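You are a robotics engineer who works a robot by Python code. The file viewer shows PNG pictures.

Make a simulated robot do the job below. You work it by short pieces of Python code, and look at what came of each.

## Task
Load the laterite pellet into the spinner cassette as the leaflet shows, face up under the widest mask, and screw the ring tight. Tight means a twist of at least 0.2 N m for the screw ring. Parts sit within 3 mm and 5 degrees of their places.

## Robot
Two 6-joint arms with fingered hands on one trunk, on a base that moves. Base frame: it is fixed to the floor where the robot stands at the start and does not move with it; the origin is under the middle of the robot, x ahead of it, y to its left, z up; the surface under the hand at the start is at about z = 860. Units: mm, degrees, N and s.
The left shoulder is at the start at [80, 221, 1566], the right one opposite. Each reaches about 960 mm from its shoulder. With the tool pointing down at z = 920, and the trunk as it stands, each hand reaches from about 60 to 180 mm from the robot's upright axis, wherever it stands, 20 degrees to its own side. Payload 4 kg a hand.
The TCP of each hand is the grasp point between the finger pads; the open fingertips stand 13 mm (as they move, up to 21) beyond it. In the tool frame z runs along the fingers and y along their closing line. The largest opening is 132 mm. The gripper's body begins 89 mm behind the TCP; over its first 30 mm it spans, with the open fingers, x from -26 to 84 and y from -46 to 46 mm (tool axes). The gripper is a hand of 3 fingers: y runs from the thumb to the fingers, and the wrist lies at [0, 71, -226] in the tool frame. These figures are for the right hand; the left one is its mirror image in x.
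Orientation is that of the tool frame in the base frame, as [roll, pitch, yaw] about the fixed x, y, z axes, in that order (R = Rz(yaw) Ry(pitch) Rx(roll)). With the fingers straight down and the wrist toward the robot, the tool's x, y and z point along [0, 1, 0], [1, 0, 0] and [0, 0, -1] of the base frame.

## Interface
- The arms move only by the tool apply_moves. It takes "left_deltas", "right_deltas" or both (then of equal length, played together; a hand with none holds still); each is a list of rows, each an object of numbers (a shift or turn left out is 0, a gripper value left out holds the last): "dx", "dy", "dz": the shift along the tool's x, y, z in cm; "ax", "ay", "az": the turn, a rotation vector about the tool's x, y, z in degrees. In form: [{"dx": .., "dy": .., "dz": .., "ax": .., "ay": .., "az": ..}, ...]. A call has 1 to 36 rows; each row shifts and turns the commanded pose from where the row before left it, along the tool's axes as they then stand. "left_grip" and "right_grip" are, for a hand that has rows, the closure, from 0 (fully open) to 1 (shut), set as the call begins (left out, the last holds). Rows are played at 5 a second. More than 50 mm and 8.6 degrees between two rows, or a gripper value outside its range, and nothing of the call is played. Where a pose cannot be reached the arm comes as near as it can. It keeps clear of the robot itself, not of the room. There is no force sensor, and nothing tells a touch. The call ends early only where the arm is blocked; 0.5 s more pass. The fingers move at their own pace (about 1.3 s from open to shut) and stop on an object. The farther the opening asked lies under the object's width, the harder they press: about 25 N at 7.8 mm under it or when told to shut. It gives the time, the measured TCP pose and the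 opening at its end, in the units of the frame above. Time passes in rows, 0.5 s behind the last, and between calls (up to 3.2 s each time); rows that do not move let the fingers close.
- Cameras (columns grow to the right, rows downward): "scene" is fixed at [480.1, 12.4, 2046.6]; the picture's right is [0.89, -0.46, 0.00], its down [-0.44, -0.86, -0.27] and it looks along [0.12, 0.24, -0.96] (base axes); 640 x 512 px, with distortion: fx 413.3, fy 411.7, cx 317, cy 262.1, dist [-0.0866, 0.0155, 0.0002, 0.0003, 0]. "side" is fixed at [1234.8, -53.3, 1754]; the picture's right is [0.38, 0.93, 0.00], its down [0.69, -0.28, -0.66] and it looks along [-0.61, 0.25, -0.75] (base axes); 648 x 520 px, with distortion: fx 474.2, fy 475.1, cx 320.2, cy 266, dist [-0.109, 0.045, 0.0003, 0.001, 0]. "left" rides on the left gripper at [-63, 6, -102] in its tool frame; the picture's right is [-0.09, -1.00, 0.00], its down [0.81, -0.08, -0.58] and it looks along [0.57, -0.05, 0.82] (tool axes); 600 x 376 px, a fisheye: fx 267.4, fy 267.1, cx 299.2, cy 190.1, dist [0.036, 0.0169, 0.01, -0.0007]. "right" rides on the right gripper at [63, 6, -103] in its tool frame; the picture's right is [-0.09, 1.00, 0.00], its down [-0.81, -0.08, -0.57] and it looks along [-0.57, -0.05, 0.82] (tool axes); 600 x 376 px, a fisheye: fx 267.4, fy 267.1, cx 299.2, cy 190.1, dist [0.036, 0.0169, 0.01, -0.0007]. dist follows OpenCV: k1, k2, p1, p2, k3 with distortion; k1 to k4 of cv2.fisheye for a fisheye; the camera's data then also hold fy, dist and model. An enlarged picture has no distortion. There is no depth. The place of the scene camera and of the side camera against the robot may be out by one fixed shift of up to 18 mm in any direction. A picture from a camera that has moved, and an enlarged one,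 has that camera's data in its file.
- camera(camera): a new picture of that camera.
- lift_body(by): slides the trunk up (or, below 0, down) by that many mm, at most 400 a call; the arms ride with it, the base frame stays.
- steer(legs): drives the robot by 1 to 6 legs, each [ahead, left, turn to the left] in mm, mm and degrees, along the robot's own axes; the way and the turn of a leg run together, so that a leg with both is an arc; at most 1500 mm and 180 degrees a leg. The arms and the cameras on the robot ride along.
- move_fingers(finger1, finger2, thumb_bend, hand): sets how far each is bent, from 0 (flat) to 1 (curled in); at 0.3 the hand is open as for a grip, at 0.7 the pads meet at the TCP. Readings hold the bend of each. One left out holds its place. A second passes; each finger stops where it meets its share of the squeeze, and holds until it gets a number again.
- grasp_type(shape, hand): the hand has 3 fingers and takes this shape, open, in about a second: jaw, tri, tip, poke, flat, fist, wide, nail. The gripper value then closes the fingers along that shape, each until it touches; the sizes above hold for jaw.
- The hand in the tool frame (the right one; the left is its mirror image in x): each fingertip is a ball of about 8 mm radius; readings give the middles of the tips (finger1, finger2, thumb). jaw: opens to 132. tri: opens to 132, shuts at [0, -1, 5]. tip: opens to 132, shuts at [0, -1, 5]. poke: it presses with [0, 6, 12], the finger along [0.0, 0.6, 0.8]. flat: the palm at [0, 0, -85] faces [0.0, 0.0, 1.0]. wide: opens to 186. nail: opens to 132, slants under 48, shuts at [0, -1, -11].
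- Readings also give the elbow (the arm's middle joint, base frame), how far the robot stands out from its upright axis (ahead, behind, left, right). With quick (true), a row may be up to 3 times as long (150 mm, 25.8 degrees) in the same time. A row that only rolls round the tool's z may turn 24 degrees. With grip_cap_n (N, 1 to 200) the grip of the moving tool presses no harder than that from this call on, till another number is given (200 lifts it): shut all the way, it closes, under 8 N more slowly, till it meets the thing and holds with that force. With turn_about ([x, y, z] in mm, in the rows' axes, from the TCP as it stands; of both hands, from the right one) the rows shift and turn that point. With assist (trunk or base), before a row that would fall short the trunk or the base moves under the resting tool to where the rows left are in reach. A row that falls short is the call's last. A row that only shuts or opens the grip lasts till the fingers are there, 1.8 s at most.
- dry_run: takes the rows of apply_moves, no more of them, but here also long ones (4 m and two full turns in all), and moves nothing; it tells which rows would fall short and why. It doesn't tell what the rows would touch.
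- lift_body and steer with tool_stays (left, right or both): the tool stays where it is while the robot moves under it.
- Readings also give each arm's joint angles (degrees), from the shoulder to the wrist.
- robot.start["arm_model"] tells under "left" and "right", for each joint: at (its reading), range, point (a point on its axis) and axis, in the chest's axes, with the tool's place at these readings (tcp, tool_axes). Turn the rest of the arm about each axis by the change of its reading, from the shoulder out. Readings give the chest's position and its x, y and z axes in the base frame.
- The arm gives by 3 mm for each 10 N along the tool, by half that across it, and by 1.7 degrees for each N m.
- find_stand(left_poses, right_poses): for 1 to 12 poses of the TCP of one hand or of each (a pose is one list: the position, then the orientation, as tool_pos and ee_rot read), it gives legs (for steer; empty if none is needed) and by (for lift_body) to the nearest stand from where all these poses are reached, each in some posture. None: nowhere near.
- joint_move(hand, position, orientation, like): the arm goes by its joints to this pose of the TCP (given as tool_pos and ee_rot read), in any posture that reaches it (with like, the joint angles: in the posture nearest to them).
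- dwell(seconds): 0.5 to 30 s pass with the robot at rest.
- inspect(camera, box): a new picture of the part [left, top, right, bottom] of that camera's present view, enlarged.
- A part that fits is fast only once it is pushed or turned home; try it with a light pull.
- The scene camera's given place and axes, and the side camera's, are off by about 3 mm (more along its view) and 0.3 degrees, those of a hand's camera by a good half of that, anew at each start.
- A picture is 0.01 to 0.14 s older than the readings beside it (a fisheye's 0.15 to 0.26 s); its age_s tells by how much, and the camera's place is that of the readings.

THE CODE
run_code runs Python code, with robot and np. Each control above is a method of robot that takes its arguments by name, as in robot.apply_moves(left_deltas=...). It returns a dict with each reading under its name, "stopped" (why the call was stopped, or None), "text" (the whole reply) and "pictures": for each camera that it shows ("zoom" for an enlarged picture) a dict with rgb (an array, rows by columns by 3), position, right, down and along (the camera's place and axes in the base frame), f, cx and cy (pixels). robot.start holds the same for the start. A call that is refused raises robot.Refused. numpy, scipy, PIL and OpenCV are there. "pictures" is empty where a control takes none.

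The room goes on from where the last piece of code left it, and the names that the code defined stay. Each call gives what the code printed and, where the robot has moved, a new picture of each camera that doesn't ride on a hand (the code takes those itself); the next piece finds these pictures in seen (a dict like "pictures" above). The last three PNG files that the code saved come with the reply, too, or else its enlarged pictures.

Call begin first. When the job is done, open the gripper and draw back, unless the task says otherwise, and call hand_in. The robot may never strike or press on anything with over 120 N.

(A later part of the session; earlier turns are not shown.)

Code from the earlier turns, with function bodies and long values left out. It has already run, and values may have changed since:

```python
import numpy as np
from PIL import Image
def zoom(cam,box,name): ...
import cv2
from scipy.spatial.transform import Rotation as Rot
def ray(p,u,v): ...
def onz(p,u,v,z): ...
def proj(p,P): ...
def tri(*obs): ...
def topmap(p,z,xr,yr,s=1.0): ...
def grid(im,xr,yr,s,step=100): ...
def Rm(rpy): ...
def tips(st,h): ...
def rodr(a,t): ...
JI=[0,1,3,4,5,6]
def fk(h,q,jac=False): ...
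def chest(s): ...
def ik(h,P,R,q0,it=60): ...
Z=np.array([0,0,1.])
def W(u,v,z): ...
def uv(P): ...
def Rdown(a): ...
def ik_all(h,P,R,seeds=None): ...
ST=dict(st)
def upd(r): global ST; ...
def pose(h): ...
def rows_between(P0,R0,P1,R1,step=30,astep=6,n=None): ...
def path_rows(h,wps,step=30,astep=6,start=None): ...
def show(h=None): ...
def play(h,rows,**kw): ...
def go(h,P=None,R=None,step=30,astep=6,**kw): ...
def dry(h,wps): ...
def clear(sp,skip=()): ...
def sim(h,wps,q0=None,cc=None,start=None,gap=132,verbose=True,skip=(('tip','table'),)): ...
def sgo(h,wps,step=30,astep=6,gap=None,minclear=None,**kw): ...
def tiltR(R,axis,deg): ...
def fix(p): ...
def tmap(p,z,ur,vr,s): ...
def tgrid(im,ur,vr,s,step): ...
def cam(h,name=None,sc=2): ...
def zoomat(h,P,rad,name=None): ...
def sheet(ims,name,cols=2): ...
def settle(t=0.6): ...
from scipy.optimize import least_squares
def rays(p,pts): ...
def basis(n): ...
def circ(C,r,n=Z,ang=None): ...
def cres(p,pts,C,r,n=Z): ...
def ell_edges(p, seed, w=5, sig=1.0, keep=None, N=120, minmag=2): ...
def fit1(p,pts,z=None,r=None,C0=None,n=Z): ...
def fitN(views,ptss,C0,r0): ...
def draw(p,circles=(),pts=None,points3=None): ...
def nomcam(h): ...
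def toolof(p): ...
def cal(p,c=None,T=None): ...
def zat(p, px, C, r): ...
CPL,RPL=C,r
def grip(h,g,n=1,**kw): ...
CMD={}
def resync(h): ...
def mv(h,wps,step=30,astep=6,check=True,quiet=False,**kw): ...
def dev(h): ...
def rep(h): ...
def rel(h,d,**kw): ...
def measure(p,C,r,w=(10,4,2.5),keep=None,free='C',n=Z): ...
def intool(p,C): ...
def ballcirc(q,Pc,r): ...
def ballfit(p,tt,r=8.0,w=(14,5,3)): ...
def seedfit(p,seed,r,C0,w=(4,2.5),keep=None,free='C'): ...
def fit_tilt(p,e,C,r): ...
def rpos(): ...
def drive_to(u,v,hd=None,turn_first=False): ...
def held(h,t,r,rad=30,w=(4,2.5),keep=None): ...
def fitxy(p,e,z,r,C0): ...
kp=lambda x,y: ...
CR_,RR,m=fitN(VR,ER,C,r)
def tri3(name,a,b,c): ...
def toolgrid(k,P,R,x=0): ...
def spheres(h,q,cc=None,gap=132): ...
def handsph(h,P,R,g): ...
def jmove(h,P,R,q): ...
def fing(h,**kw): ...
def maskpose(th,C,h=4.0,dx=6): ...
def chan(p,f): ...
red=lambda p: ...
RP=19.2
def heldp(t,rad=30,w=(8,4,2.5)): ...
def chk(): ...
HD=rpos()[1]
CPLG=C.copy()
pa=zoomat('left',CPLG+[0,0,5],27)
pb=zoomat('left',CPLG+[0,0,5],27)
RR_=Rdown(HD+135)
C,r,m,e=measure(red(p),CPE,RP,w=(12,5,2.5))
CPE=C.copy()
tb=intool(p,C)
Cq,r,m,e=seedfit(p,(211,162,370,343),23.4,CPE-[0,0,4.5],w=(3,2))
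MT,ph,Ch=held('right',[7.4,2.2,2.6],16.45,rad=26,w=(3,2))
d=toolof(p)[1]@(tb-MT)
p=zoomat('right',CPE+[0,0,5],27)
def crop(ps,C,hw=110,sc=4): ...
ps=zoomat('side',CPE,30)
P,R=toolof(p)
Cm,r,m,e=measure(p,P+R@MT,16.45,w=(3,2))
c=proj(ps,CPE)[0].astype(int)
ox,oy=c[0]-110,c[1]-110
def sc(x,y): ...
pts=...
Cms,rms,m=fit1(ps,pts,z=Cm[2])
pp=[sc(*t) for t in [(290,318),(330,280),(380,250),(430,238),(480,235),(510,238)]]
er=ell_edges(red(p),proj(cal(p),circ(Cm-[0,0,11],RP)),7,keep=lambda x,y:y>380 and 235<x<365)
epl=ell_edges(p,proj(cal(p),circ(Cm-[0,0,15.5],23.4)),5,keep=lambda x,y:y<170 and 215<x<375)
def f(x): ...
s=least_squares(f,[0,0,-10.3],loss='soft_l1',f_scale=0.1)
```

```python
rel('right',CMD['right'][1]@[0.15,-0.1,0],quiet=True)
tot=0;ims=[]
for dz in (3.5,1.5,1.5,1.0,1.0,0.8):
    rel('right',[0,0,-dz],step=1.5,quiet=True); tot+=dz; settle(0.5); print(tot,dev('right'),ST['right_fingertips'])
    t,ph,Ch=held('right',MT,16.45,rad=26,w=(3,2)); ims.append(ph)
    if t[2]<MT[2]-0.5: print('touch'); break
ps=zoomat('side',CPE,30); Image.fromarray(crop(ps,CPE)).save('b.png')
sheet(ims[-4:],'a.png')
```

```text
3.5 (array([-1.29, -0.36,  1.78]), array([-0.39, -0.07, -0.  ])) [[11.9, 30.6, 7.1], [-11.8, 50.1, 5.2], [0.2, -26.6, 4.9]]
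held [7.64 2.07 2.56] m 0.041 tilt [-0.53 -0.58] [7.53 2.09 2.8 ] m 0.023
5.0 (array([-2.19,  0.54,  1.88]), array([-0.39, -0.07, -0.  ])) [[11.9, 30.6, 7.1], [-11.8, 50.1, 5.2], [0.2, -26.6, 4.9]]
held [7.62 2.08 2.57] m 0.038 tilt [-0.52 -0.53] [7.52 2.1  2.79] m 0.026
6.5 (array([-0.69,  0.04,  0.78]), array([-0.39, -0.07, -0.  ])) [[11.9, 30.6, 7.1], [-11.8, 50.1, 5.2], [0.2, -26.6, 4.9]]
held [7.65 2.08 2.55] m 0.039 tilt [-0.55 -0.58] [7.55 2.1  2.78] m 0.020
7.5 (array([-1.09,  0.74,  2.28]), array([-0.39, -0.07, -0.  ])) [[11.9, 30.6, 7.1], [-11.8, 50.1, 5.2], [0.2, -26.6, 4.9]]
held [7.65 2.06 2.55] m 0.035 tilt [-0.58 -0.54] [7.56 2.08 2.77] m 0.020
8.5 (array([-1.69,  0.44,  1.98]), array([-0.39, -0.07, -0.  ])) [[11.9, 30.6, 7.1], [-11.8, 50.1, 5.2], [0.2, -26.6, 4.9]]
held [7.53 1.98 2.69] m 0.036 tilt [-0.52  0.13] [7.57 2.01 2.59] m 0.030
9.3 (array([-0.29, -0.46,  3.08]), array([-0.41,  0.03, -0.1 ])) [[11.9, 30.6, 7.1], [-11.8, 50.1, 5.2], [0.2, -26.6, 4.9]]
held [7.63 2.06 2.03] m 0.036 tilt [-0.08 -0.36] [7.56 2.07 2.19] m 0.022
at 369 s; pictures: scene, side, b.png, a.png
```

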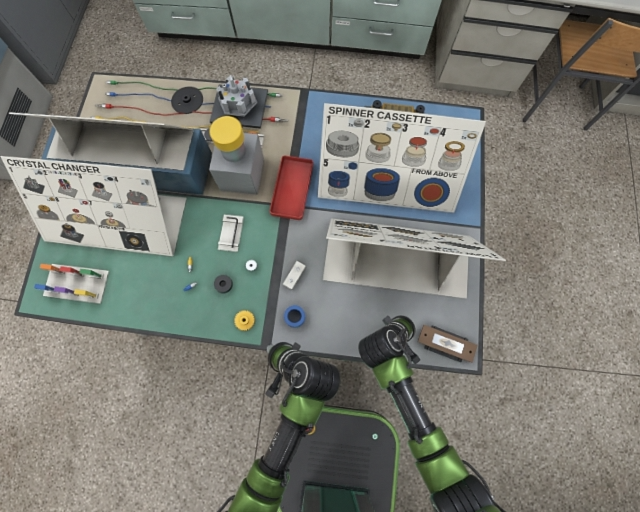

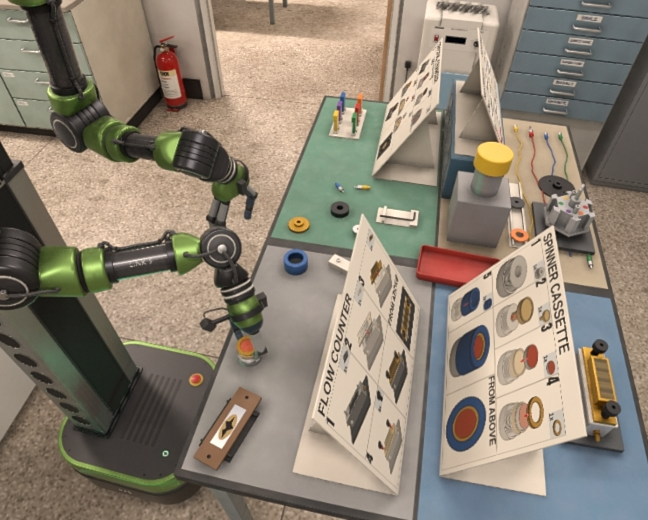

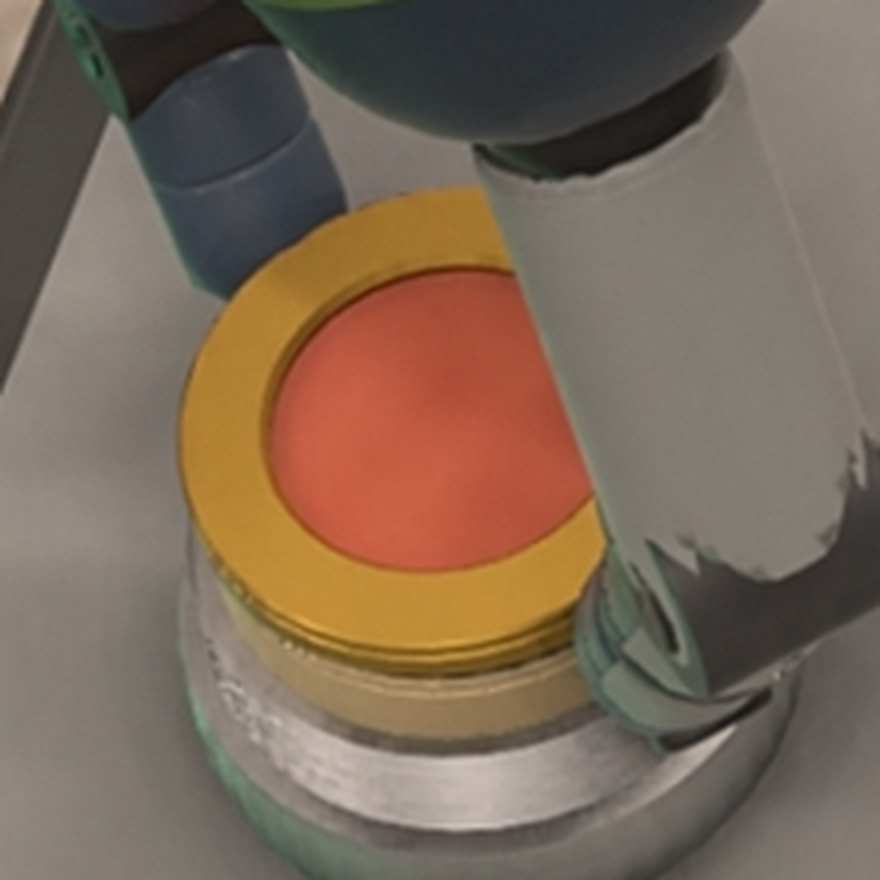

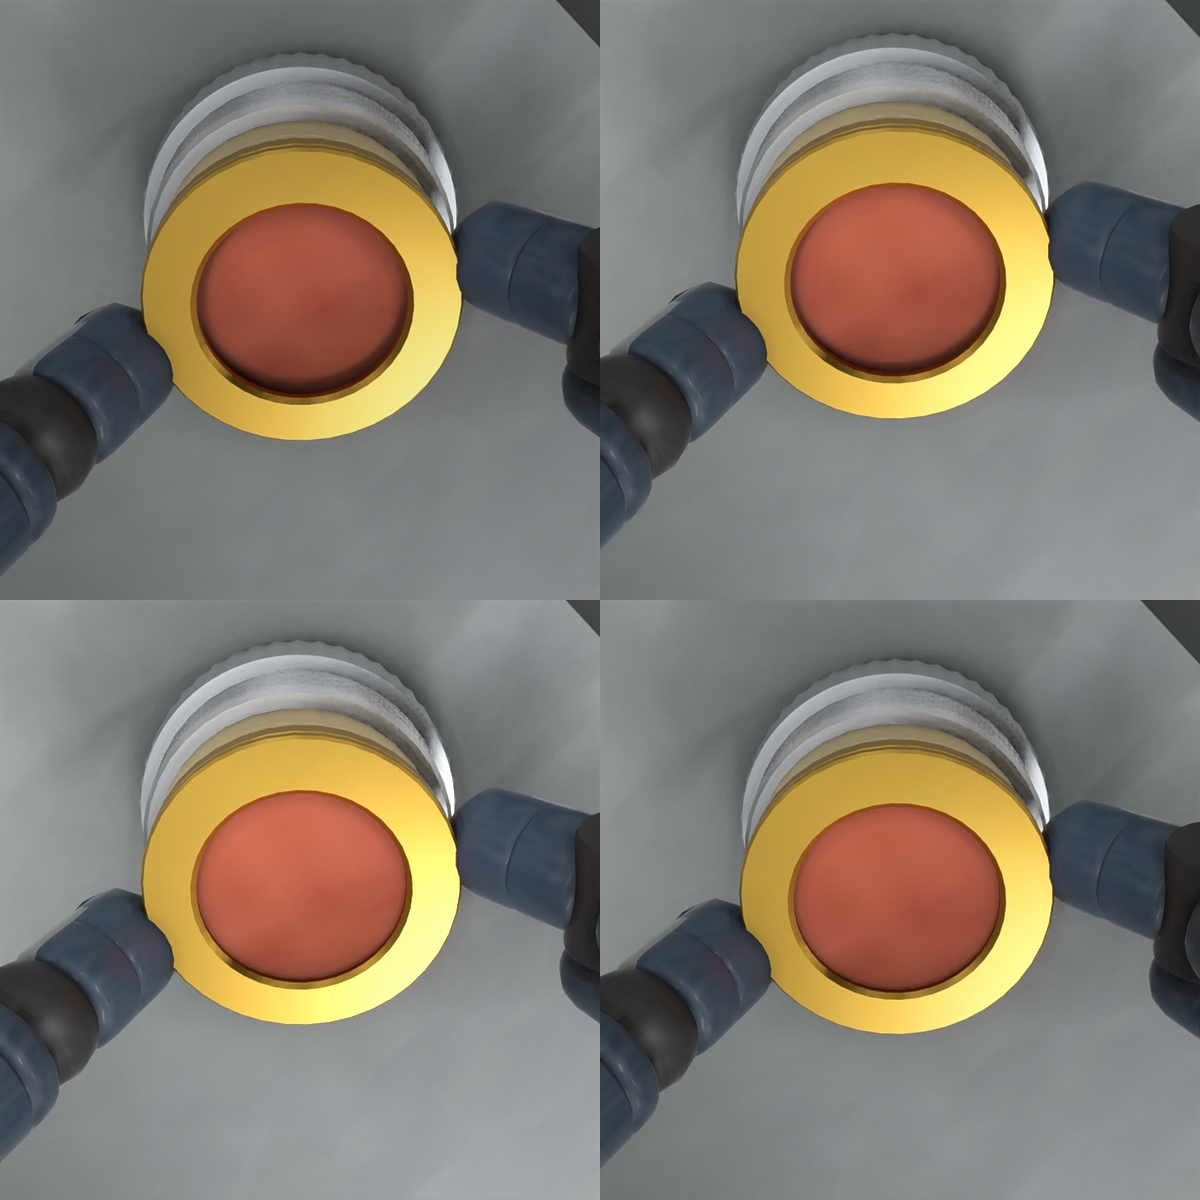

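```python
rel('right',[0,0,0.4],quiet=True)
fing('right',finger1=0.49,thumb_bend=0.51); settle(0.8)
pa=zoomat('right',CPE,27)
rel('right',[0,0,25],step=5,quiet=True)
rel('right',CMD['right'][1]@[-45,0,0],step=12,quiet=True); settle()
pb=zoomat('right',CPE,30)
for pp in (pa,pb):
    C,r,m,e=measure(pp,CPE+[0,0,2.5],23.3,w=(12,5,2.5)); print('mask',C,m,fit_tilt(pp,e,C,r))
ps=zoomat('side',CPE,30)
sheet([pa,draw(pb,[(C,r)]),cv2.resize(crop(ps,CPE),(600,600))],'a.png')
```

```text
gap 67.6 [0.5, 0.45, 0.51] [[11.7, 42.0, 4.8], [-11.8, 50.1, 5.2], [-0.6, -40.4, 3.5]]
mask [700.56  -0.42 903.12] 0.025798182961214167 (array([700.56,  -0.46, 903.23]), array([-0.1 ,  0.24]), np.float64(0.022598500983527003))
mask [700.98  -1.07 903.37] 0.04979031131744627 (array([700.62,  -1.26, 903.34]), array([-4.97, -2.63]), np.float64(0.04083319671962471))
at 375 s; pictures: scene, side, a.png
```

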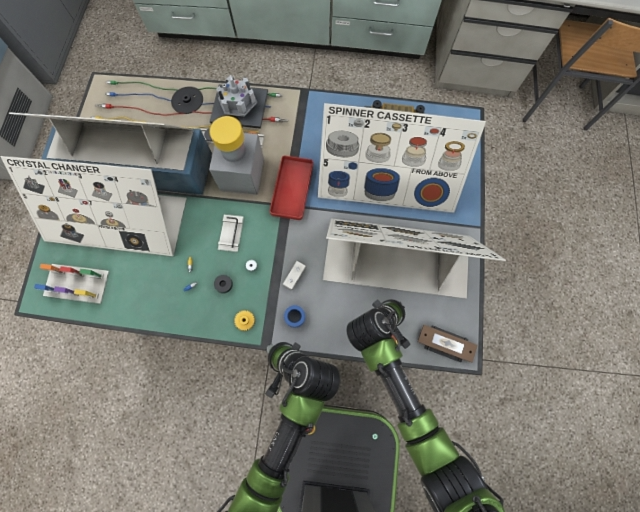

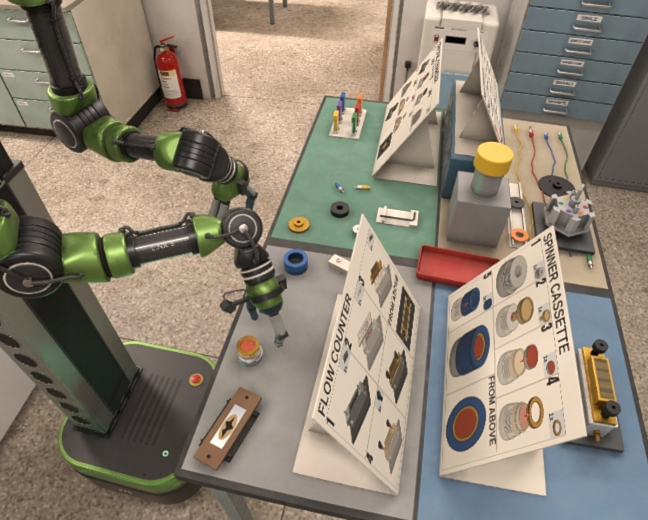

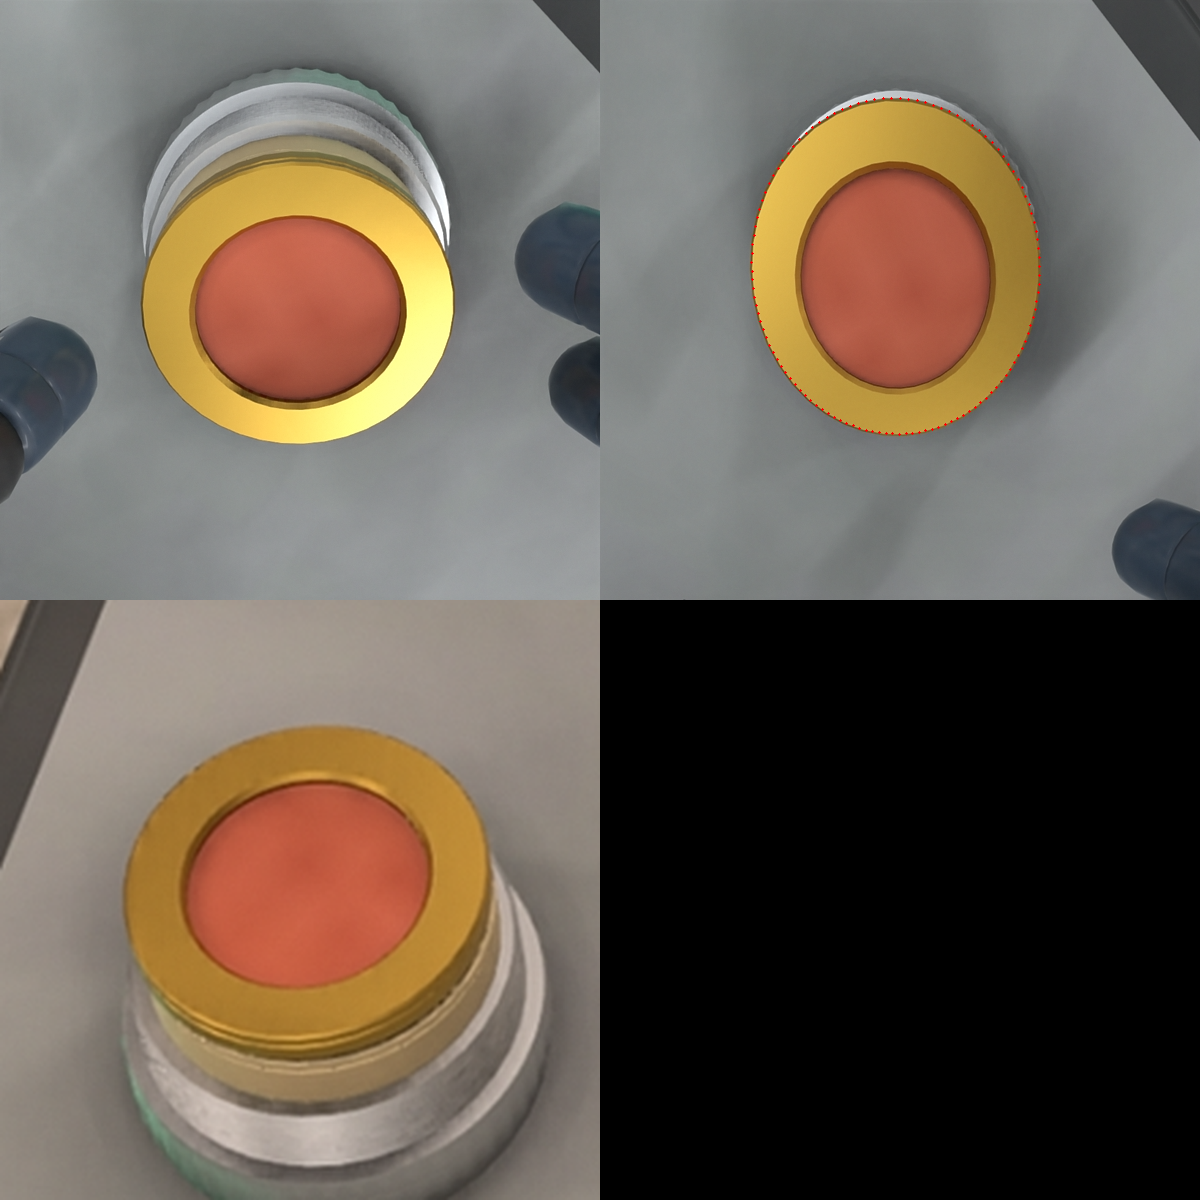

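```python
CM=np.array([700.6,-0.5,903.2]); TZ=861.3
def holdpose(beta,phi,B,hb=8.8,rho_=36):
    # left hand, camera up, finger2 (x=+12) and thumb level at hb over the table
    b=np.radians(beta);f=np.radians(phi)
    zt=np.array([np.cos(b)*np.cos(f),np.sin(b)*np.cos(f),-np.sin(f)])
    yh=np.cross(zt,-Z); yh/=np.linalg.norm(yh); xh=np.cross(yh,zt)
    R0=np.stack([xh,yh,zt],1)
    w=np.sqrt((2*(rho_-1.5))**2-144); al=np.arctan2(12,w)
    R=R0@Rot.from_rotvec([0,0,al]).as_matrix()
    P=np.array([B[0],B[1],TZ+hb])-R@np.array([6,0,5])
    return P,R
P,R=holdpose(20,25,CM); print([ (P+R@np.array(t))-[CM[0],CM[1],TZ] for t in ([12,34,5],[0,-34,5],[-12,74,5])])
def chest_at(u,v,z,hd=55.9):
    a=np.radians(hd); return W(u,v,z),np.array([[np.cos(a),-np.sin(a),0],[np.sin(a),np.cos(a),0],[0,0,1]])
def yawrange(cc,z=905):
    c,CR=cc; out=[]
    Pc=CR.T@(np.array([CM[0],CM[1],z])-c)
    q0,e=ik('right',Pc,CR.T@Rdown(55.9+140),[-30,10,0,80,-38,-78,-100])
    if e>1: return None
    for sg in (-1,1):
        q=q0.copy();a=140
        while True:
            q2,e=ik('right',Pc,CR.T@Rdown(55.9+a+sg*5),q,25)
            if e>0.5 or abs(q2[5])>112 or abs(q2[6])>168 or q2[3]<12: break
            q=q2;a+=sg*5
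        out.append(a)
    return out
for u,v,z in [(518,-94,1566),(518,-94,1500),(470,-70,1520),(470,-70,1440),(520,-150,1450),(600,-120,1480)]:
    cc=chest_at(u,v,z); print((u,v,z),'right yaw range',yawrange(cc))
    for beta in (-35,-10,15,35,55):
        for phi in (20,35):
            P,R=holdpose(beta,phi,CM); c,CR=cc
            sols=[q for q in ik_all('left',CR.T@(P-c),CR.T@R) if q[5]<0]
            print('   ',beta,phi,[(np.round(q[JI]).astype(int).tolist(),clear(spheres('left',q,cc,60)[:12])) for q in sols])
```

```text
[array([-11.81,  32.44,   8.8 ]), array([ 11.81, -32.44,   8.8 ]), array([-11.7 ,  69.96,  36.53])]
(518, -94, 1566) right yaw range [65, 190]
    -35 20 []
    -35 35 []
    -10 20 [([-9, 22, 23, 68, -82, -39], (34, 'flange', 'table'))]
    -10 35 [([-13, 14, 48, 57, -84, -12], (74, 'flange', 'table'))]
    15 20 [([-17, 2, 53, 84, -59, -23], (49, 'flange', 'table'))]
    15 35 [([-19, 1, 65, 66, -61, 6], (78, 'flange', 'table'))]
    35 20 [([-31, -3, 59, 105, -32, -25], (72, 'flange', 'table'))]
    35 35 [([-30, -4, 70, 68, -36, 21], (90, 'flange', 'table'))]
    55 20 []
    55 35 [([-42, -3, 69, 36, -10, 69], (99, 'flange', 'table'))]
(518, -94, 1500) right yaw range [90, 190]
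    -35 20 []
    -35 35 [([-12, 24, 45, 45, -107, -21], (10, 'wrist', 'flow'))]
    -10 20 [([-9, 8, 58, 67, -90, -19], (34, 'flange', 'table'))]
    -10 35 [([-13, 7, 69, 56, -92, 0], (74, 'flange', 'table'))]
    15 20 [([-17, -5, 74, 76, -61, -7], (49, 'flange', 'table'))]
    15 35 [([-19, -4, 82, 60, -67, 18], (78, 'flange', 'table'))]
    35 20 [([-31, -10, 79, 83, -31, 0], (72, 'flange', 'table'))]
    35 35 [([-30, -9, 87, 54, -41, 38], (90, 'flange', 'table'))]
    55 20 []
    55 35 [([-42, -8, 86, 17, -21, 88], (99, 'flange', 'table'))]
(470, -70, 1520) right yaw range [85, 185]
    -35 20 []
    -35 35 [([-18, 24, 41, 48, -100, -20], (10, 'wrist', 'flow'))]
    -10 20 [([-17, 8, 54, 70, -82, -20], (34, 'flange', 'table'))]
    -10 35 [([-20, 7, 66, 58, -84, 1], (74, 'flange', 'table'))]
    15 20 [([-27, -4, 69, 82, -52, -9], (49, 'flange', 'table'))]
    15 35 [([-29, -3, 78, 62, -57, 20], (78, 'flange', 'table'))]
    35 20 [([-42, -7, 72, 95, -21, -8], (72, 'flange', 'table'))]
    35 35 [([-40, -6, 81, 53, -32, 43], (90, 'flange', 'table'))]
    55 20 [([-56, -3, 68, -105, -11, -155], (87, 'flange', 'table'))]
    55 35 [([-51, -4, 79, -5, -17, 114], (99, 'flange', 'table'))]
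(470, -70, 1440) right yaw range [105, 185]
    -35 20 [([-15, 19, 55, 60, -109, -21], (10, 'wrist', 'flow'))]
    -35 35 [([-18, 17, 66, 52, -112, -5], (10, 'wrist', 'flow'))]
    -10 20 [([-17, 2, 77, 69, -88, -5], (34, 'flange', 'table'))]
    -10 35 [([-20, 3, 84, 58, -92, 14], (74, 'flange', 'table'))]
    15 20 [([-27, -9, 89, 71, -55, 8], (49, 'flange', 'table'))]
    15 35 [([-29, -6, 95, 55, -65, 33], (78, 'flange', 'table'))]
    35 20 [([-42, -12, 92, 60, -24, 30], (72, 'flange', 'table'))]
    35 35 [([-40, -9, 98, 40, -41, 59], (90, 'flange', 'table'))]
    55 20 [([-56, -8, 88, -43, -16, 143], (87, 'flange', 'table'))]
    55 35 [([-51, -7, 96, -3, -31, 111], (99, 'flange', 'table'))]
(520, -150, 1450) right yaw range [95, 185]
    -35 20 []
    -35 35 [([-11, 32, 41, 45, -110, -19], (10, 'wrist', 'flow'))]
    -10 20 [([-8, 14, 60, 66, -94, -13], (34, 'flange', 'table'))]
    -10 35 [([-11, 14, 68, 56, -97, 5], (74, 'flange', 'table'))]
    15 20 [([-14, 0, 78, 72, -67, 1], (49, 'flange', 'table'))]
    15 35 [([-16, 2, 84, 58, -73, 24], (78, 'flange', 'table'))]
    35 20 [([-26, -6, 84, 70, -38, 14], (72, 'flange', 'table'))]
    35 35 [([-25, -3, 90, 50, -50, 43], (90, 'flange', 'table'))]
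    55 20 [([-39, -5, 83, 25, -11, 69], (87, 'flange', 'table'))]
    55 35 [([-36, -3, 90, 22, -32, 82], (99, 'flange', 'table'))]
(600, -120, 1480) right yaw range [95, 200]
    -35 20 []
    -35 35 [([-3, 25, 47, 40, -115, -26], (10, 'wrist', 'flow'))]
    -10 20 [([3, 10, 59, 62, -101, -21], (34, 'flange', 'table'))]
    -10 35 [([-1, 9, 70, 53, -103, -4], (74, 'flange', 'table'))]
    15 20 [([-2, -5, 77, 71, -77, -8], (49, 'flange', 'table'))]
    15 35 [([-5, -4, 85, 59, -81, 14], (78, 'flange', 'table'))]
    35 20 [([-13, -12, 85, 77, -48, 1], (72, 'flange', 'table'))]
    35 35 [([-14, -10, 92, 57, -56, 30], (90, 'flange', 'table'))]
    55 20 [([-29, -14, 86, 73, -14, 18], (87, 'flange', 'table'))]
    55 35 [([-26, -12, 94, 39, -32, 61], (99, 'flange', 'table'))]
at 375 s; pictures: none, as the robot has not moved
```

```python
upd(robot.grasp_type(shape='jaw',hand='left'))
mv('left',[(W(120,230,1000),Rdown(HD-110))])
upd(robot.grasp_type(shape='jaw',hand='right')); 
RG=np.array([498.3,179.0,893.])
Rg=Rdown(HD+185)
mv('right',[(CMD['right'][0]+[0,0,40],None),(W(450,400,970),Rdown(HD+170)),(RG+[0,0,55],Rg)])
grip('right',0.4,grip_cap_n=12); settle()
sim('right',[(RG+[0,0,-5],Rg)],start=CMD['right'],gap=80)
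p=zoomat('right',RG,42)
blue=lambda p: chan(p,lambda a:(a[...,2]-a[...,0])/(a[...,2]+a[...,0]+10)*400)
C,r,m,e=measure(p,RG,RR,w=(12,5,2.5),keep=lambda x,y:y>230); print(C,m,intool(p,C))
Ci,ri,m,ei=measure(p,C,20.15,w=(3,2),free='r'); print(Ci,ri,m)
sheet([draw(p,[(C,r)],e),draw(p,[(Ci,ri)],ei)],'a.png')
```

```text
q [  27.81  -20.91  120.91  -27.16  -70.39 -135.62] err 0.0 clear (150, 'dip', 'table')
left cmd [ 228.31  123.18 1000.  ] dev [-0.81  1.52 -2.7 ] [-0.2  0.1  0. ] gap 132.2 q [27.9, -21.2, 0.0, 121.2, -27.2, -70.2, -135.7] t 378.4
 q [ -32.13   13.05   80.57  -39.01  -84.77 -102.15] err 0.0 clear (48, 'tip', 'flow')
 q [ -41.68   12.02   82.16  -32.46  -70.2  -123.53] err 0.0 clear (49, 'tip', 'flow')
 q [ -49.01   32.3    47.61  -33.54  -54.06 -122.04] err 0.0 clear (41, 'tip', 'flow')
right cmd [498.3 179.  948. ] dev [-2.7 -0.2  2. ] [-0.04  0.14  0.  ] gap 131.7 q [-49.3, 31.0, 0.0, 50.7, -32.9, -55.6, -122.8] t 382.5
right grip 0.4 gap 77.9 [0.46, 0.47, 0.46] [[11.6, 46.7, 5.6], [-12.4, 47.6, 4.6], [0.5, -48.5, 4.5]] [497.0, 179.3, 949.5]
 q [ -48.97   45.98   10.94  -48.81  -36.33 -100.7 ] err 0.8 clear (25, 'dip', 'table')
[500.08 179.19 889.86] 0.07245118692909713 [ 2.73 -1.43 58.58]
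[500.08 179.46 889.86] 20.358612265720133 0.04331655048788363
at 385 s; pictures: scene, side, a.png
```

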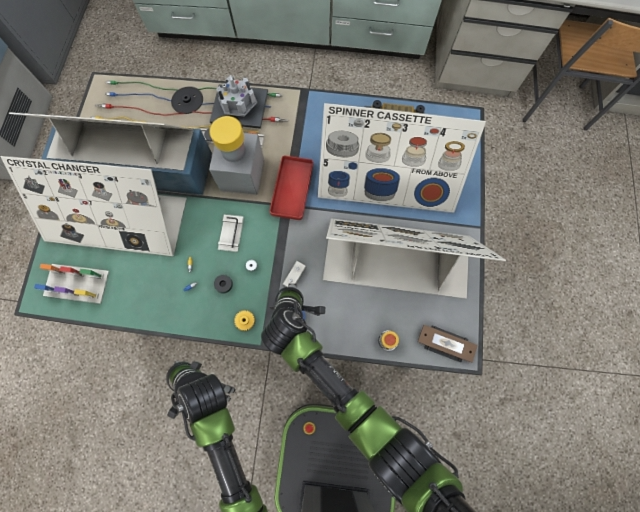

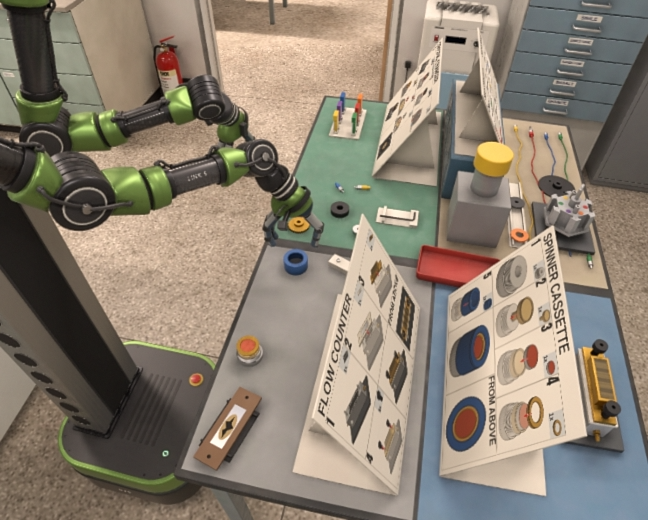

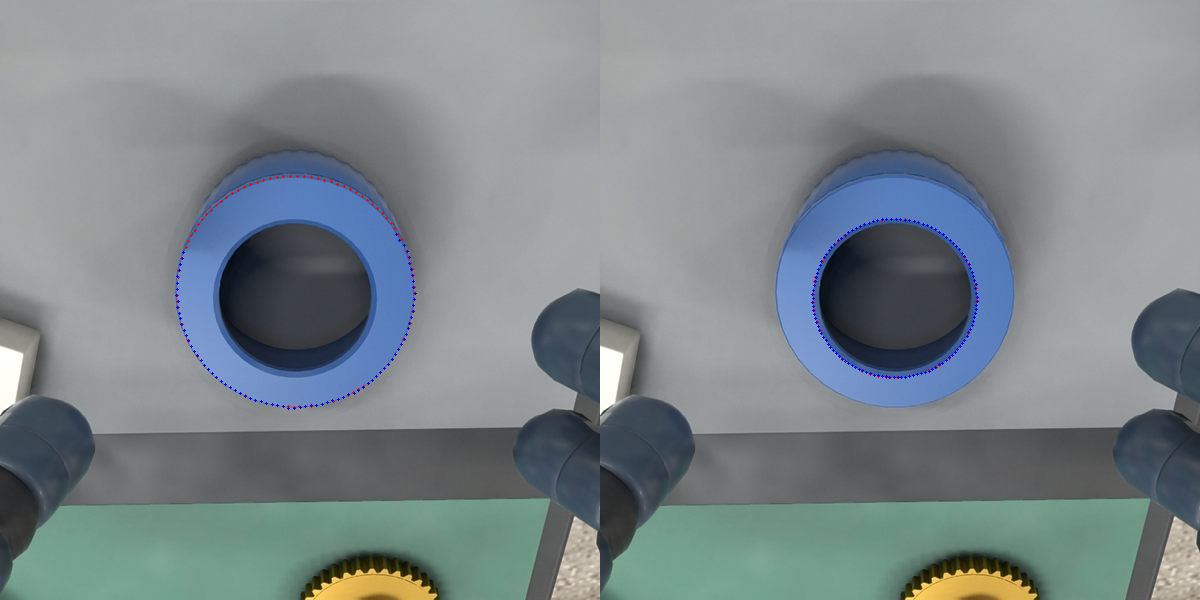

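```python
r=upd(robot.lift_body(by=-60,tool_stays='both')); settle(); resync('left'); resync('right'); print(ST['chest position']); rep('right')
RI=20.17
def ring(p,C0,w=(6,3,2)):
    C,r,m,e=measure(p,C0,RI,w=w); return C,m,e
mv('right',[(np.array([499.5,179.3,915.]),Rg)],step=12); settle()
p=zoomat('right',RG,40); C,m,e=ring(p,[499.7,179.3,892],w=(4,3,2)); t=intool(p,C); print(C,m,t)
Image.fromarray(draw(p,[(C,RI),(C,RR)])).save('a.png')
```

```text
[379.1, -362.6, 1507.7]
right cmd [496.92 179.64 948.62] dev [0.48 0.06 0.88] [ 0.04 -0.05  0.  ] gap 79.5 q [-49.2, 29.0, 0.0, 63.8, -29.6, -65.0, -129.5] t 387.0
 q [ -48.88   30.65   54.83  -31.48  -58.67 -125.76] err 0.0 clear (52, 'dip', 'table')
right cmd [499.5 179.3 915. ] dev [ 1.2 -0.2  2.1] [-0.42 -0.34 -0.  ] gap 79.5 q [-49.0, 30.0, 0.0, 56.7, -31.4, -60.0, -126.4] t 388.2
[499.1  179.66 889.84] 0.10726021277396214 [-2.11  0.57 26.02]
at 389 s; pictures: scene, side, a.png
```

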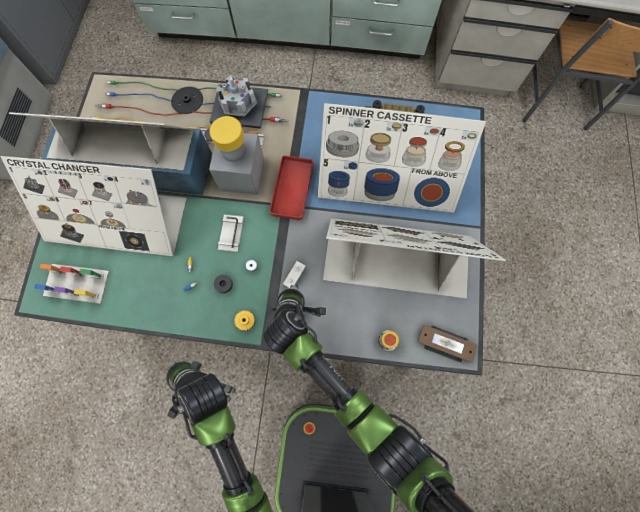

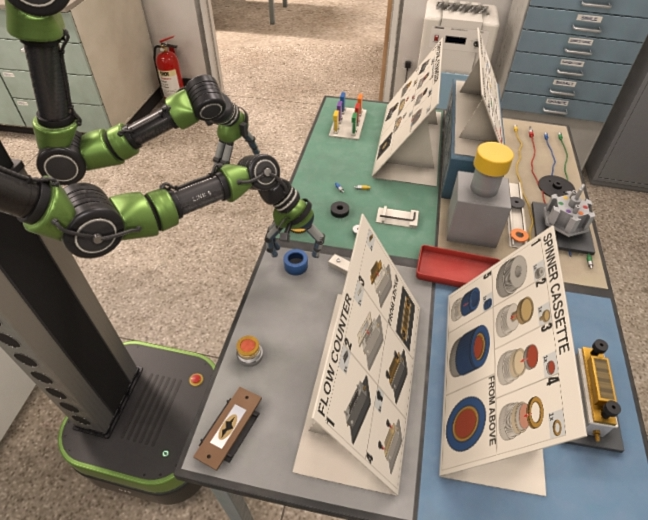

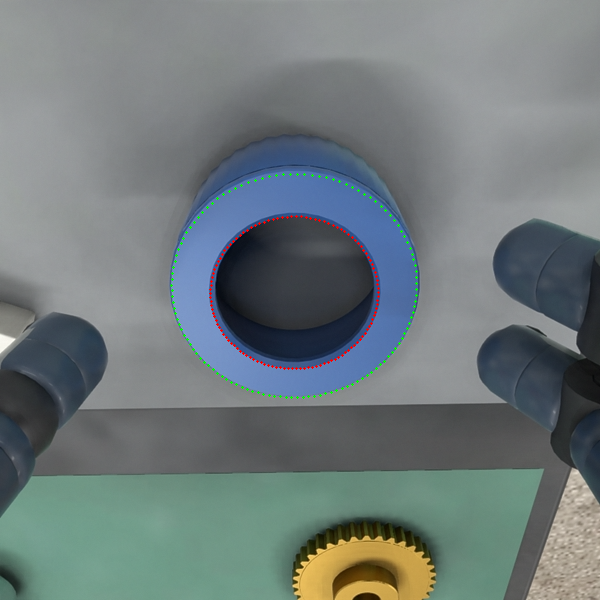

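```python
RRO=29.25
def ring(p,C0,w=(14,5,2.5)):
    q=cal(p); C=np.array(C0,float); b=blue(p)
    for wi in w:
        c=proj(q,C)[0]; top=proj(q,circ(C,RRO)); hh=(top[:,1].max()-top[:,1].min())/2
        e=ell_edges(b,top,wi,keep=lambda x,y:y>c[1]-0.15*hh)
        C,r,m=fit1(p,e,r=RRO,C0=C)
    return C,m,e
C,m,e=ring(p,[499.7,179.3,891]); t=intool(p,C); print(C,m,t)
d=CMD['right'][1]@(t-np.array([0,0.3,-4]))
rel('right',[d[0],d[1],0],quiet=True); rel('right',[0,0,d[2]],step=7); settle()
grip('right',1.0,grip_cap_n=15); settle(1.0); print(ST['right_fingertips'])
rel('right',[0,0,24],step=6,quiet=True); rel('right',[0,0,50],step=15); settle()
p=zoomat('right',CMD['right'][0],40)
P,R=toolof(p); Ci,ri,m,e=measure(p,P+R@[0,0.3,-4],RI,w=(8,3,2),keep=lambda x,y:True); print(intool(p,Ci),m)
Image.fromarray(draw(p,[(Ci,RI),(Ci,RRO)])).resize((1200,1200),Image.LANCZOS).save('a.png')
```

```text
[501.01 178.41 892.89] 0.06061859124150892 [ 0.19  0.73 23.  ]
 q [ -48.89   32.09   47.81  -33.48  -53.96 -122.13] err 0.0 clear (25, 'dip', 'table')
right cmd [499.45 178.84 888.  ] dev [ 0.65 -0.74  2.3 ] [-0.28 -0.3  -0.  ] gap 79.5 q [-49.1, 31.1, 0.0, 50.3, -33.2, -55.6, -123.0] t 390.3
right grip 1.0 gap 52.2 [0.54, 0.54, 0.54] [[11.9, 34.1, 5.2], [-12.7, 35.4, 4.9], [0.1, -34.2, 4.2]] [500.1, 178.0, 890.0]
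[[11.9, 34.1, 5.2], [-12.7, 35.4, 4.9], [0.1, -34.2, 4.2]]
 q [ -48.88   29.5    64.63  -29.19  -66.14 -130.67] err 0.0 clear (70, 'tknuck', 'flow')
right cmd [499.45 178.84 962.  ] dev [ 0.95 -2.04  1.3 ] [-0.28 -0.3  -0.  ] gap 52.2 q [-49.1, 28.8, 0.0, 66.4, -29.3, -67.5, -131.1] t 396.7
[-2.31  1.15 -1.54] 0.07765740677816169
at 397 s; pictures: scene, side, a.png
```

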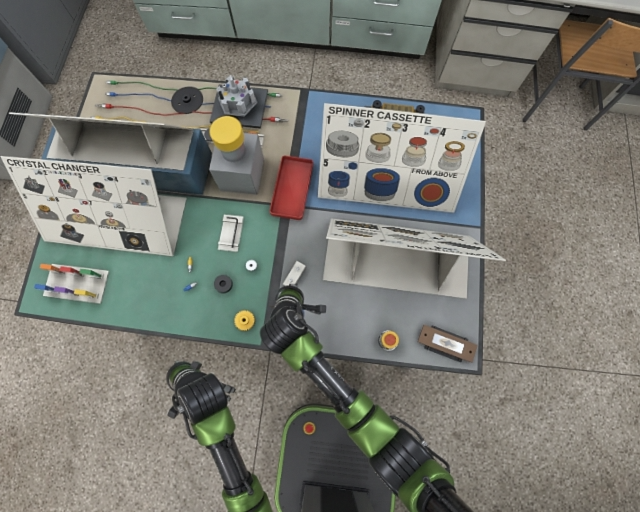

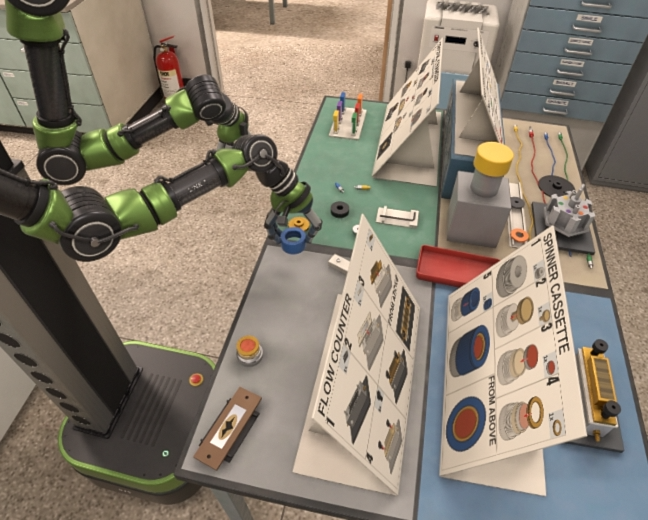

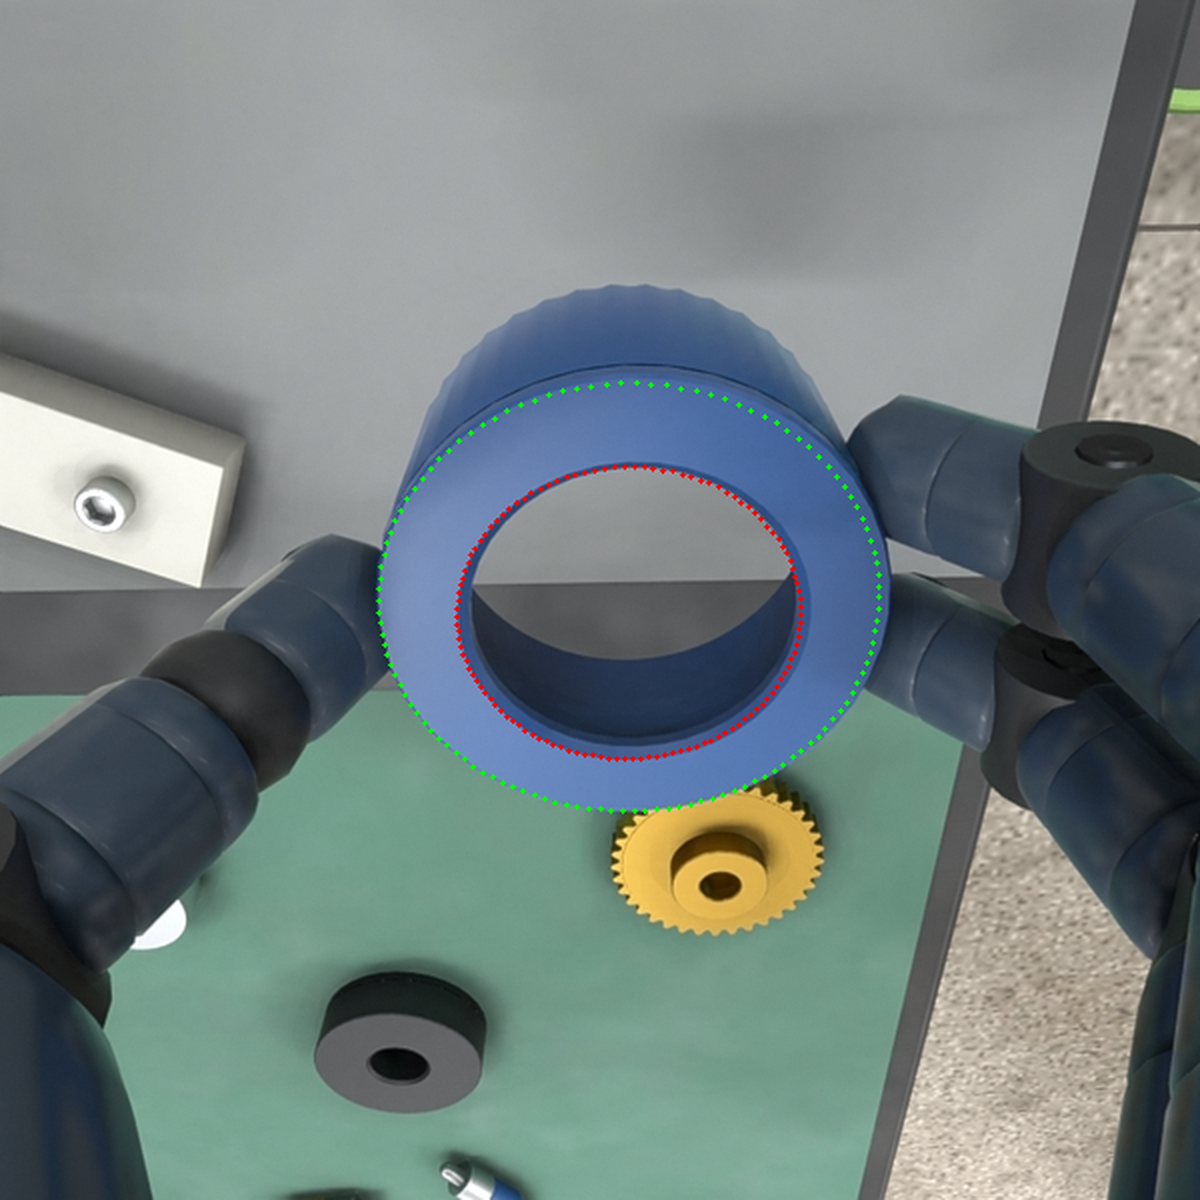

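```python
e=ell_edges(p,(228.5,230.5,404,380),3,keep=lambda x,y:y>270)
Ci,r,m=fit1(p,e,r=RI,C0=Ci); print('chamfer',intool(p,Ci),m,fit_tilt(p,e,Ci,RI)[1:])
eo=ell_edges(blue(p),(189,188,445,406),4,keep=lambda x,y:y>345)
print('outer',fit1(p,np.vstack([eo,[[189,290],[445,295]]]),z=Ci[2])[1],intool(p,fit1(p,np.vstack([eo,[[189,290],[445,295]]]),r=RRO,C0=Ci)[0]))
bi=np.array([(474,592),(500,620),(550,648),(620,660),(690,650),(750,620),(790,580)])/2
bo=np.array([(465,356),(510,319),(555,296),(610,285),(645,284),(715,299),(780,340)])/2
for hh in (30,31.5,33):
    a=fit1(p,bi,z=Ci[2]-hh); b=fit1(p,bo,z=Ci[2]-hh)
    print(hh,'bore',cres(cal(p),bi,Ci-[0,0,hh],0).round(1),'outer',cres(cal(p),bo,Ci-[0,0,hh],0).round(1))
RT=intool(p,Ci)
r=upd(robot.lift_body(by=60)); settle(); resync('left'); resync('right'); print(ST['chest position']); rep('right')
Rs=Rdown(HD+185)
mv('right',[(CM+[0,0,75]+Rs@np.array([-40,0,0]),Rs)],step=25)
mv('right',[(CM+[0,0,38]+Rs@np.array([-48,0,0]),Rs)],step=12); settle()
p=zoomat('right',CM+Rs@np.array([-10,0,-10]),48)
Image.fromarray(draw(p,[(CM,23.3)])).resize((1200,1200),Image.LANCZOS).save('a.png')
```

```text
chamfer [-0.48  1.84 -4.02] 0.06774373764261377 (array([-1.02, -0.44]), np.float64(0.039937141343605376))
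outer 29.520943928503314 [ 0.81  1.57 -4.94]
30 bore [26.3 26.4 26.1 25.5 25.4 25.7 26.1] outer [30.1 30.1 30.3 30.2 30.3 30.3 30. ]
31.5 bore [27.  27.2 27.  26.5 26.4 26.6 26.7] outer [29.9 29.8 30.  29.8 29.9 29.9 29.8]
33 bore [27.7 28.  28.  27.5 27.4 27.4 27.4] outer [29.7 29.5 29.6 29.5 29.5 29.6 29.6]
[377.9, -362.8, 1564.2]
right cmd [ 499.81  177.52 1022.52] dev [ 0.29  0.38 -0.02] [ 0.05 -0.02  0.06] gap 52.2 q [-49.1, 28.8, 0.0, 66.8, -29.2, -67.7, -131.4] t 399.1
 q [ -30.39    0.46   98.12  -18.15  -62.76 -151.31] err 0.0 clear (53, 'tknuck', 'flow')
right cmd [665.79  19.2  978.2 ] dev [1.11 0.5  0.4 ] [ 0.22 -0.01  0.1 ] gap 52.0 q [-30.5, 0.0, 0.0, 98.6, -18.3, -62.4, -151.0] t 401.7
 q [ -31.73    1.16   90.97  -20.25  -57.15 -147.42] err 0.0 clear (78, 'dip', 'table')
right cmd [658.82  23.14 941.2 ] dev [1.88 0.86 0.3 ] [ 0.17 -0.1   0.1 ] gap 52.0 q [-31.6, 0.6, 0.0, 91.9, -20.2, -57.0, -147.5] t 403.0
at 404 s; pictures: scene, side, a.png
```

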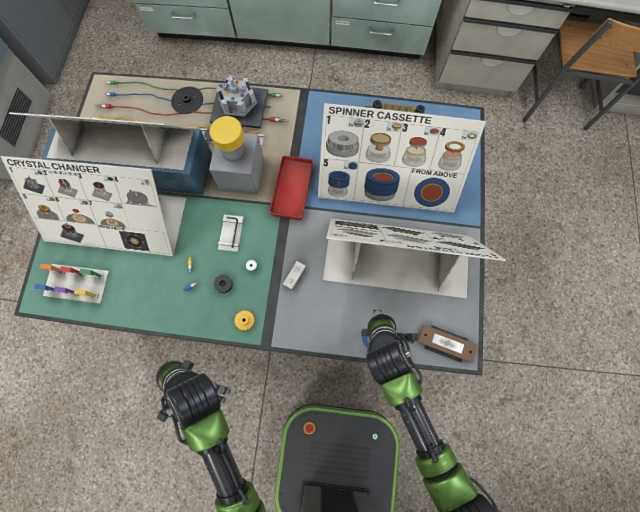

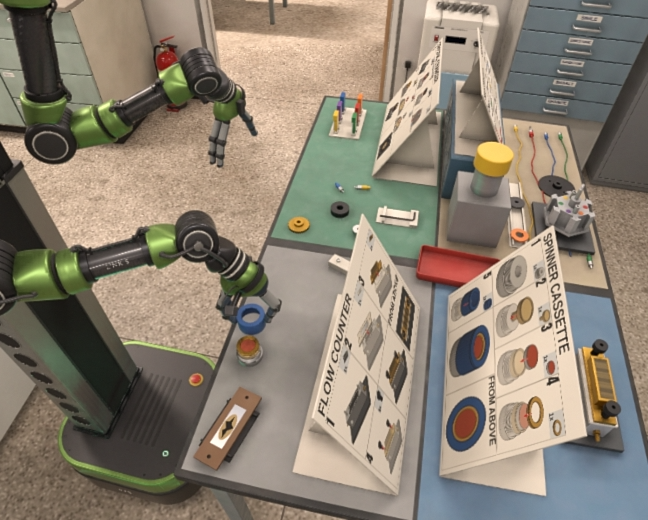

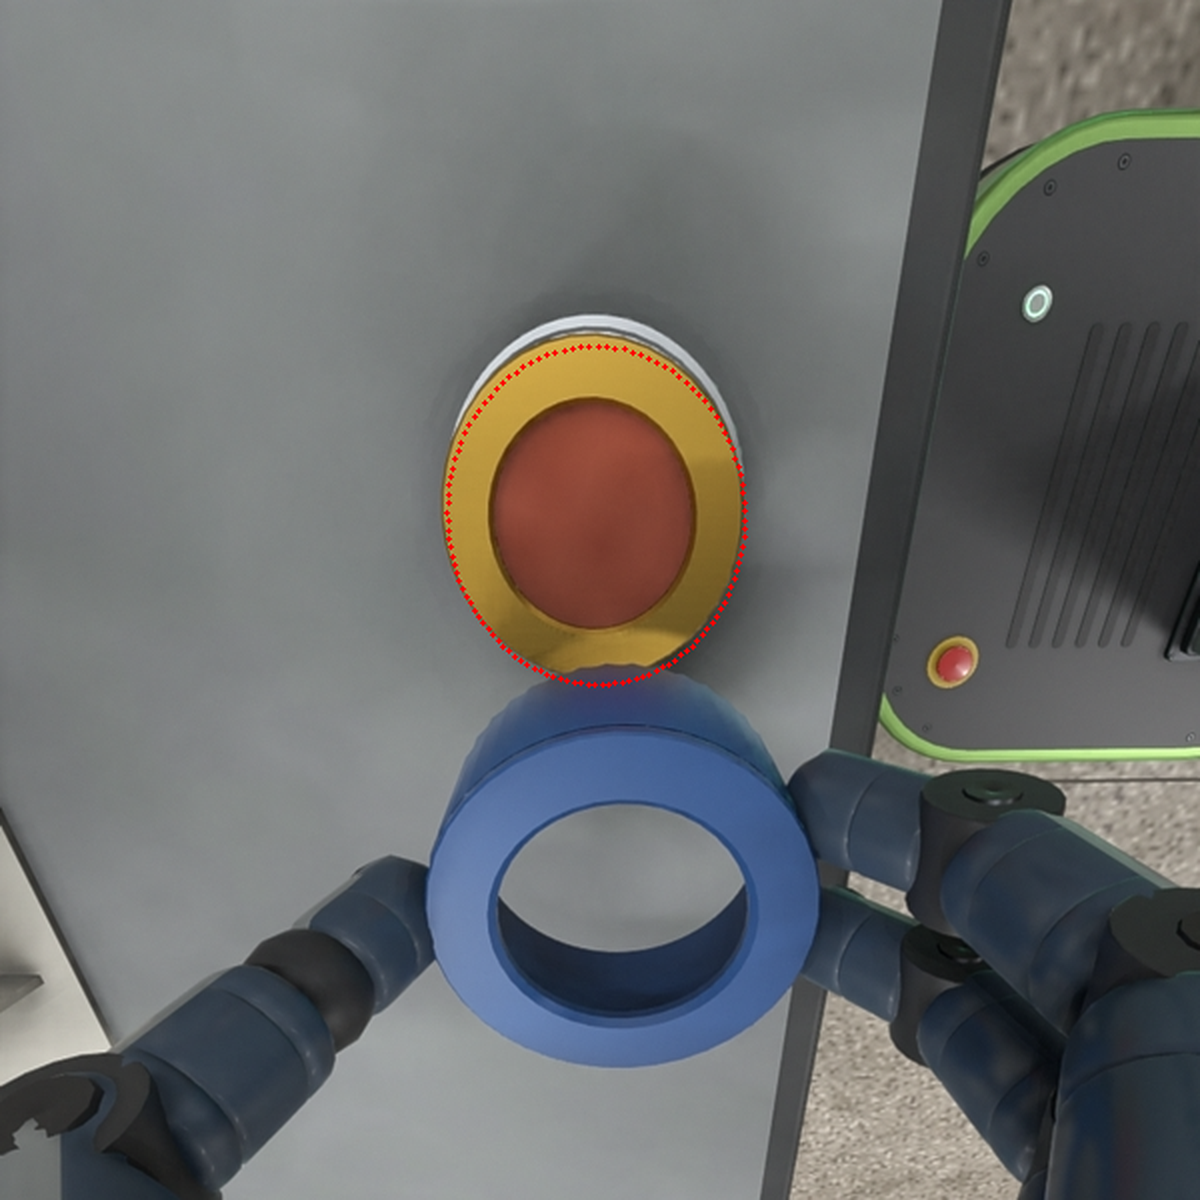

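```python
C,r,m,e=measure(p,CM,23.3,w=(9,4,2.5),keep=lambda x,y:y<320); tb=intool(p,C); print('mask',C,m,tb)
eb=ell_edges(p,proj(cal(p),circ(C-[0,0,30],28)),4,keep=lambda x,y:y<200); print('band',fitxy(p,eb,C[2]-30,28,C),len(eb))
RT=np.array([0.0,1.7,-4.3])
d=toolof(p)[1]@(tb-RT); print(d)
rel('right',[d[0],d[1],0],step=8,quiet=True)
rel('right',[0,0,d[2]+32+3],step=3); settle()
p1=zoomat('right',CM+[0,0,10],36); P,R=toolof(p1)
s1=zoomat('side',CM,30)
sheet([draw(p1,[(P+R@RT-[0,0,35],23.3),(P+R@RT-[0,0,35+30],28),(P+R@RT,RI)]),cv2.resize(crop(s1,CM+[0,0,5],130),(600,600))],'a.png')
```

```text
mask [702.47  -1.26 904.44] 0.1676471819704517 [48.78  1.74 35.6 ]
band (array([701.77,  -0.4 , 874.44]), np.float64(0.034292414515064706)) 18
[ 42.5  -23.89 -39.94]
 q [ -24.97   -1.77   93.39  -15.78  -54.57 -154.99] err 0.0 clear (73, 'dip', 'table')
right cmd [701.32  -0.75 936.26] dev [ 0.08  0.95 -0.46] [ 0.17 -0.1   0.1 ] gap 52.0 q [-24.8, -2.4, 0.0, 94.1, -15.7, -54.3, -155.0] t 406.3
at 407 s; pictures: scene, side, a.png
```

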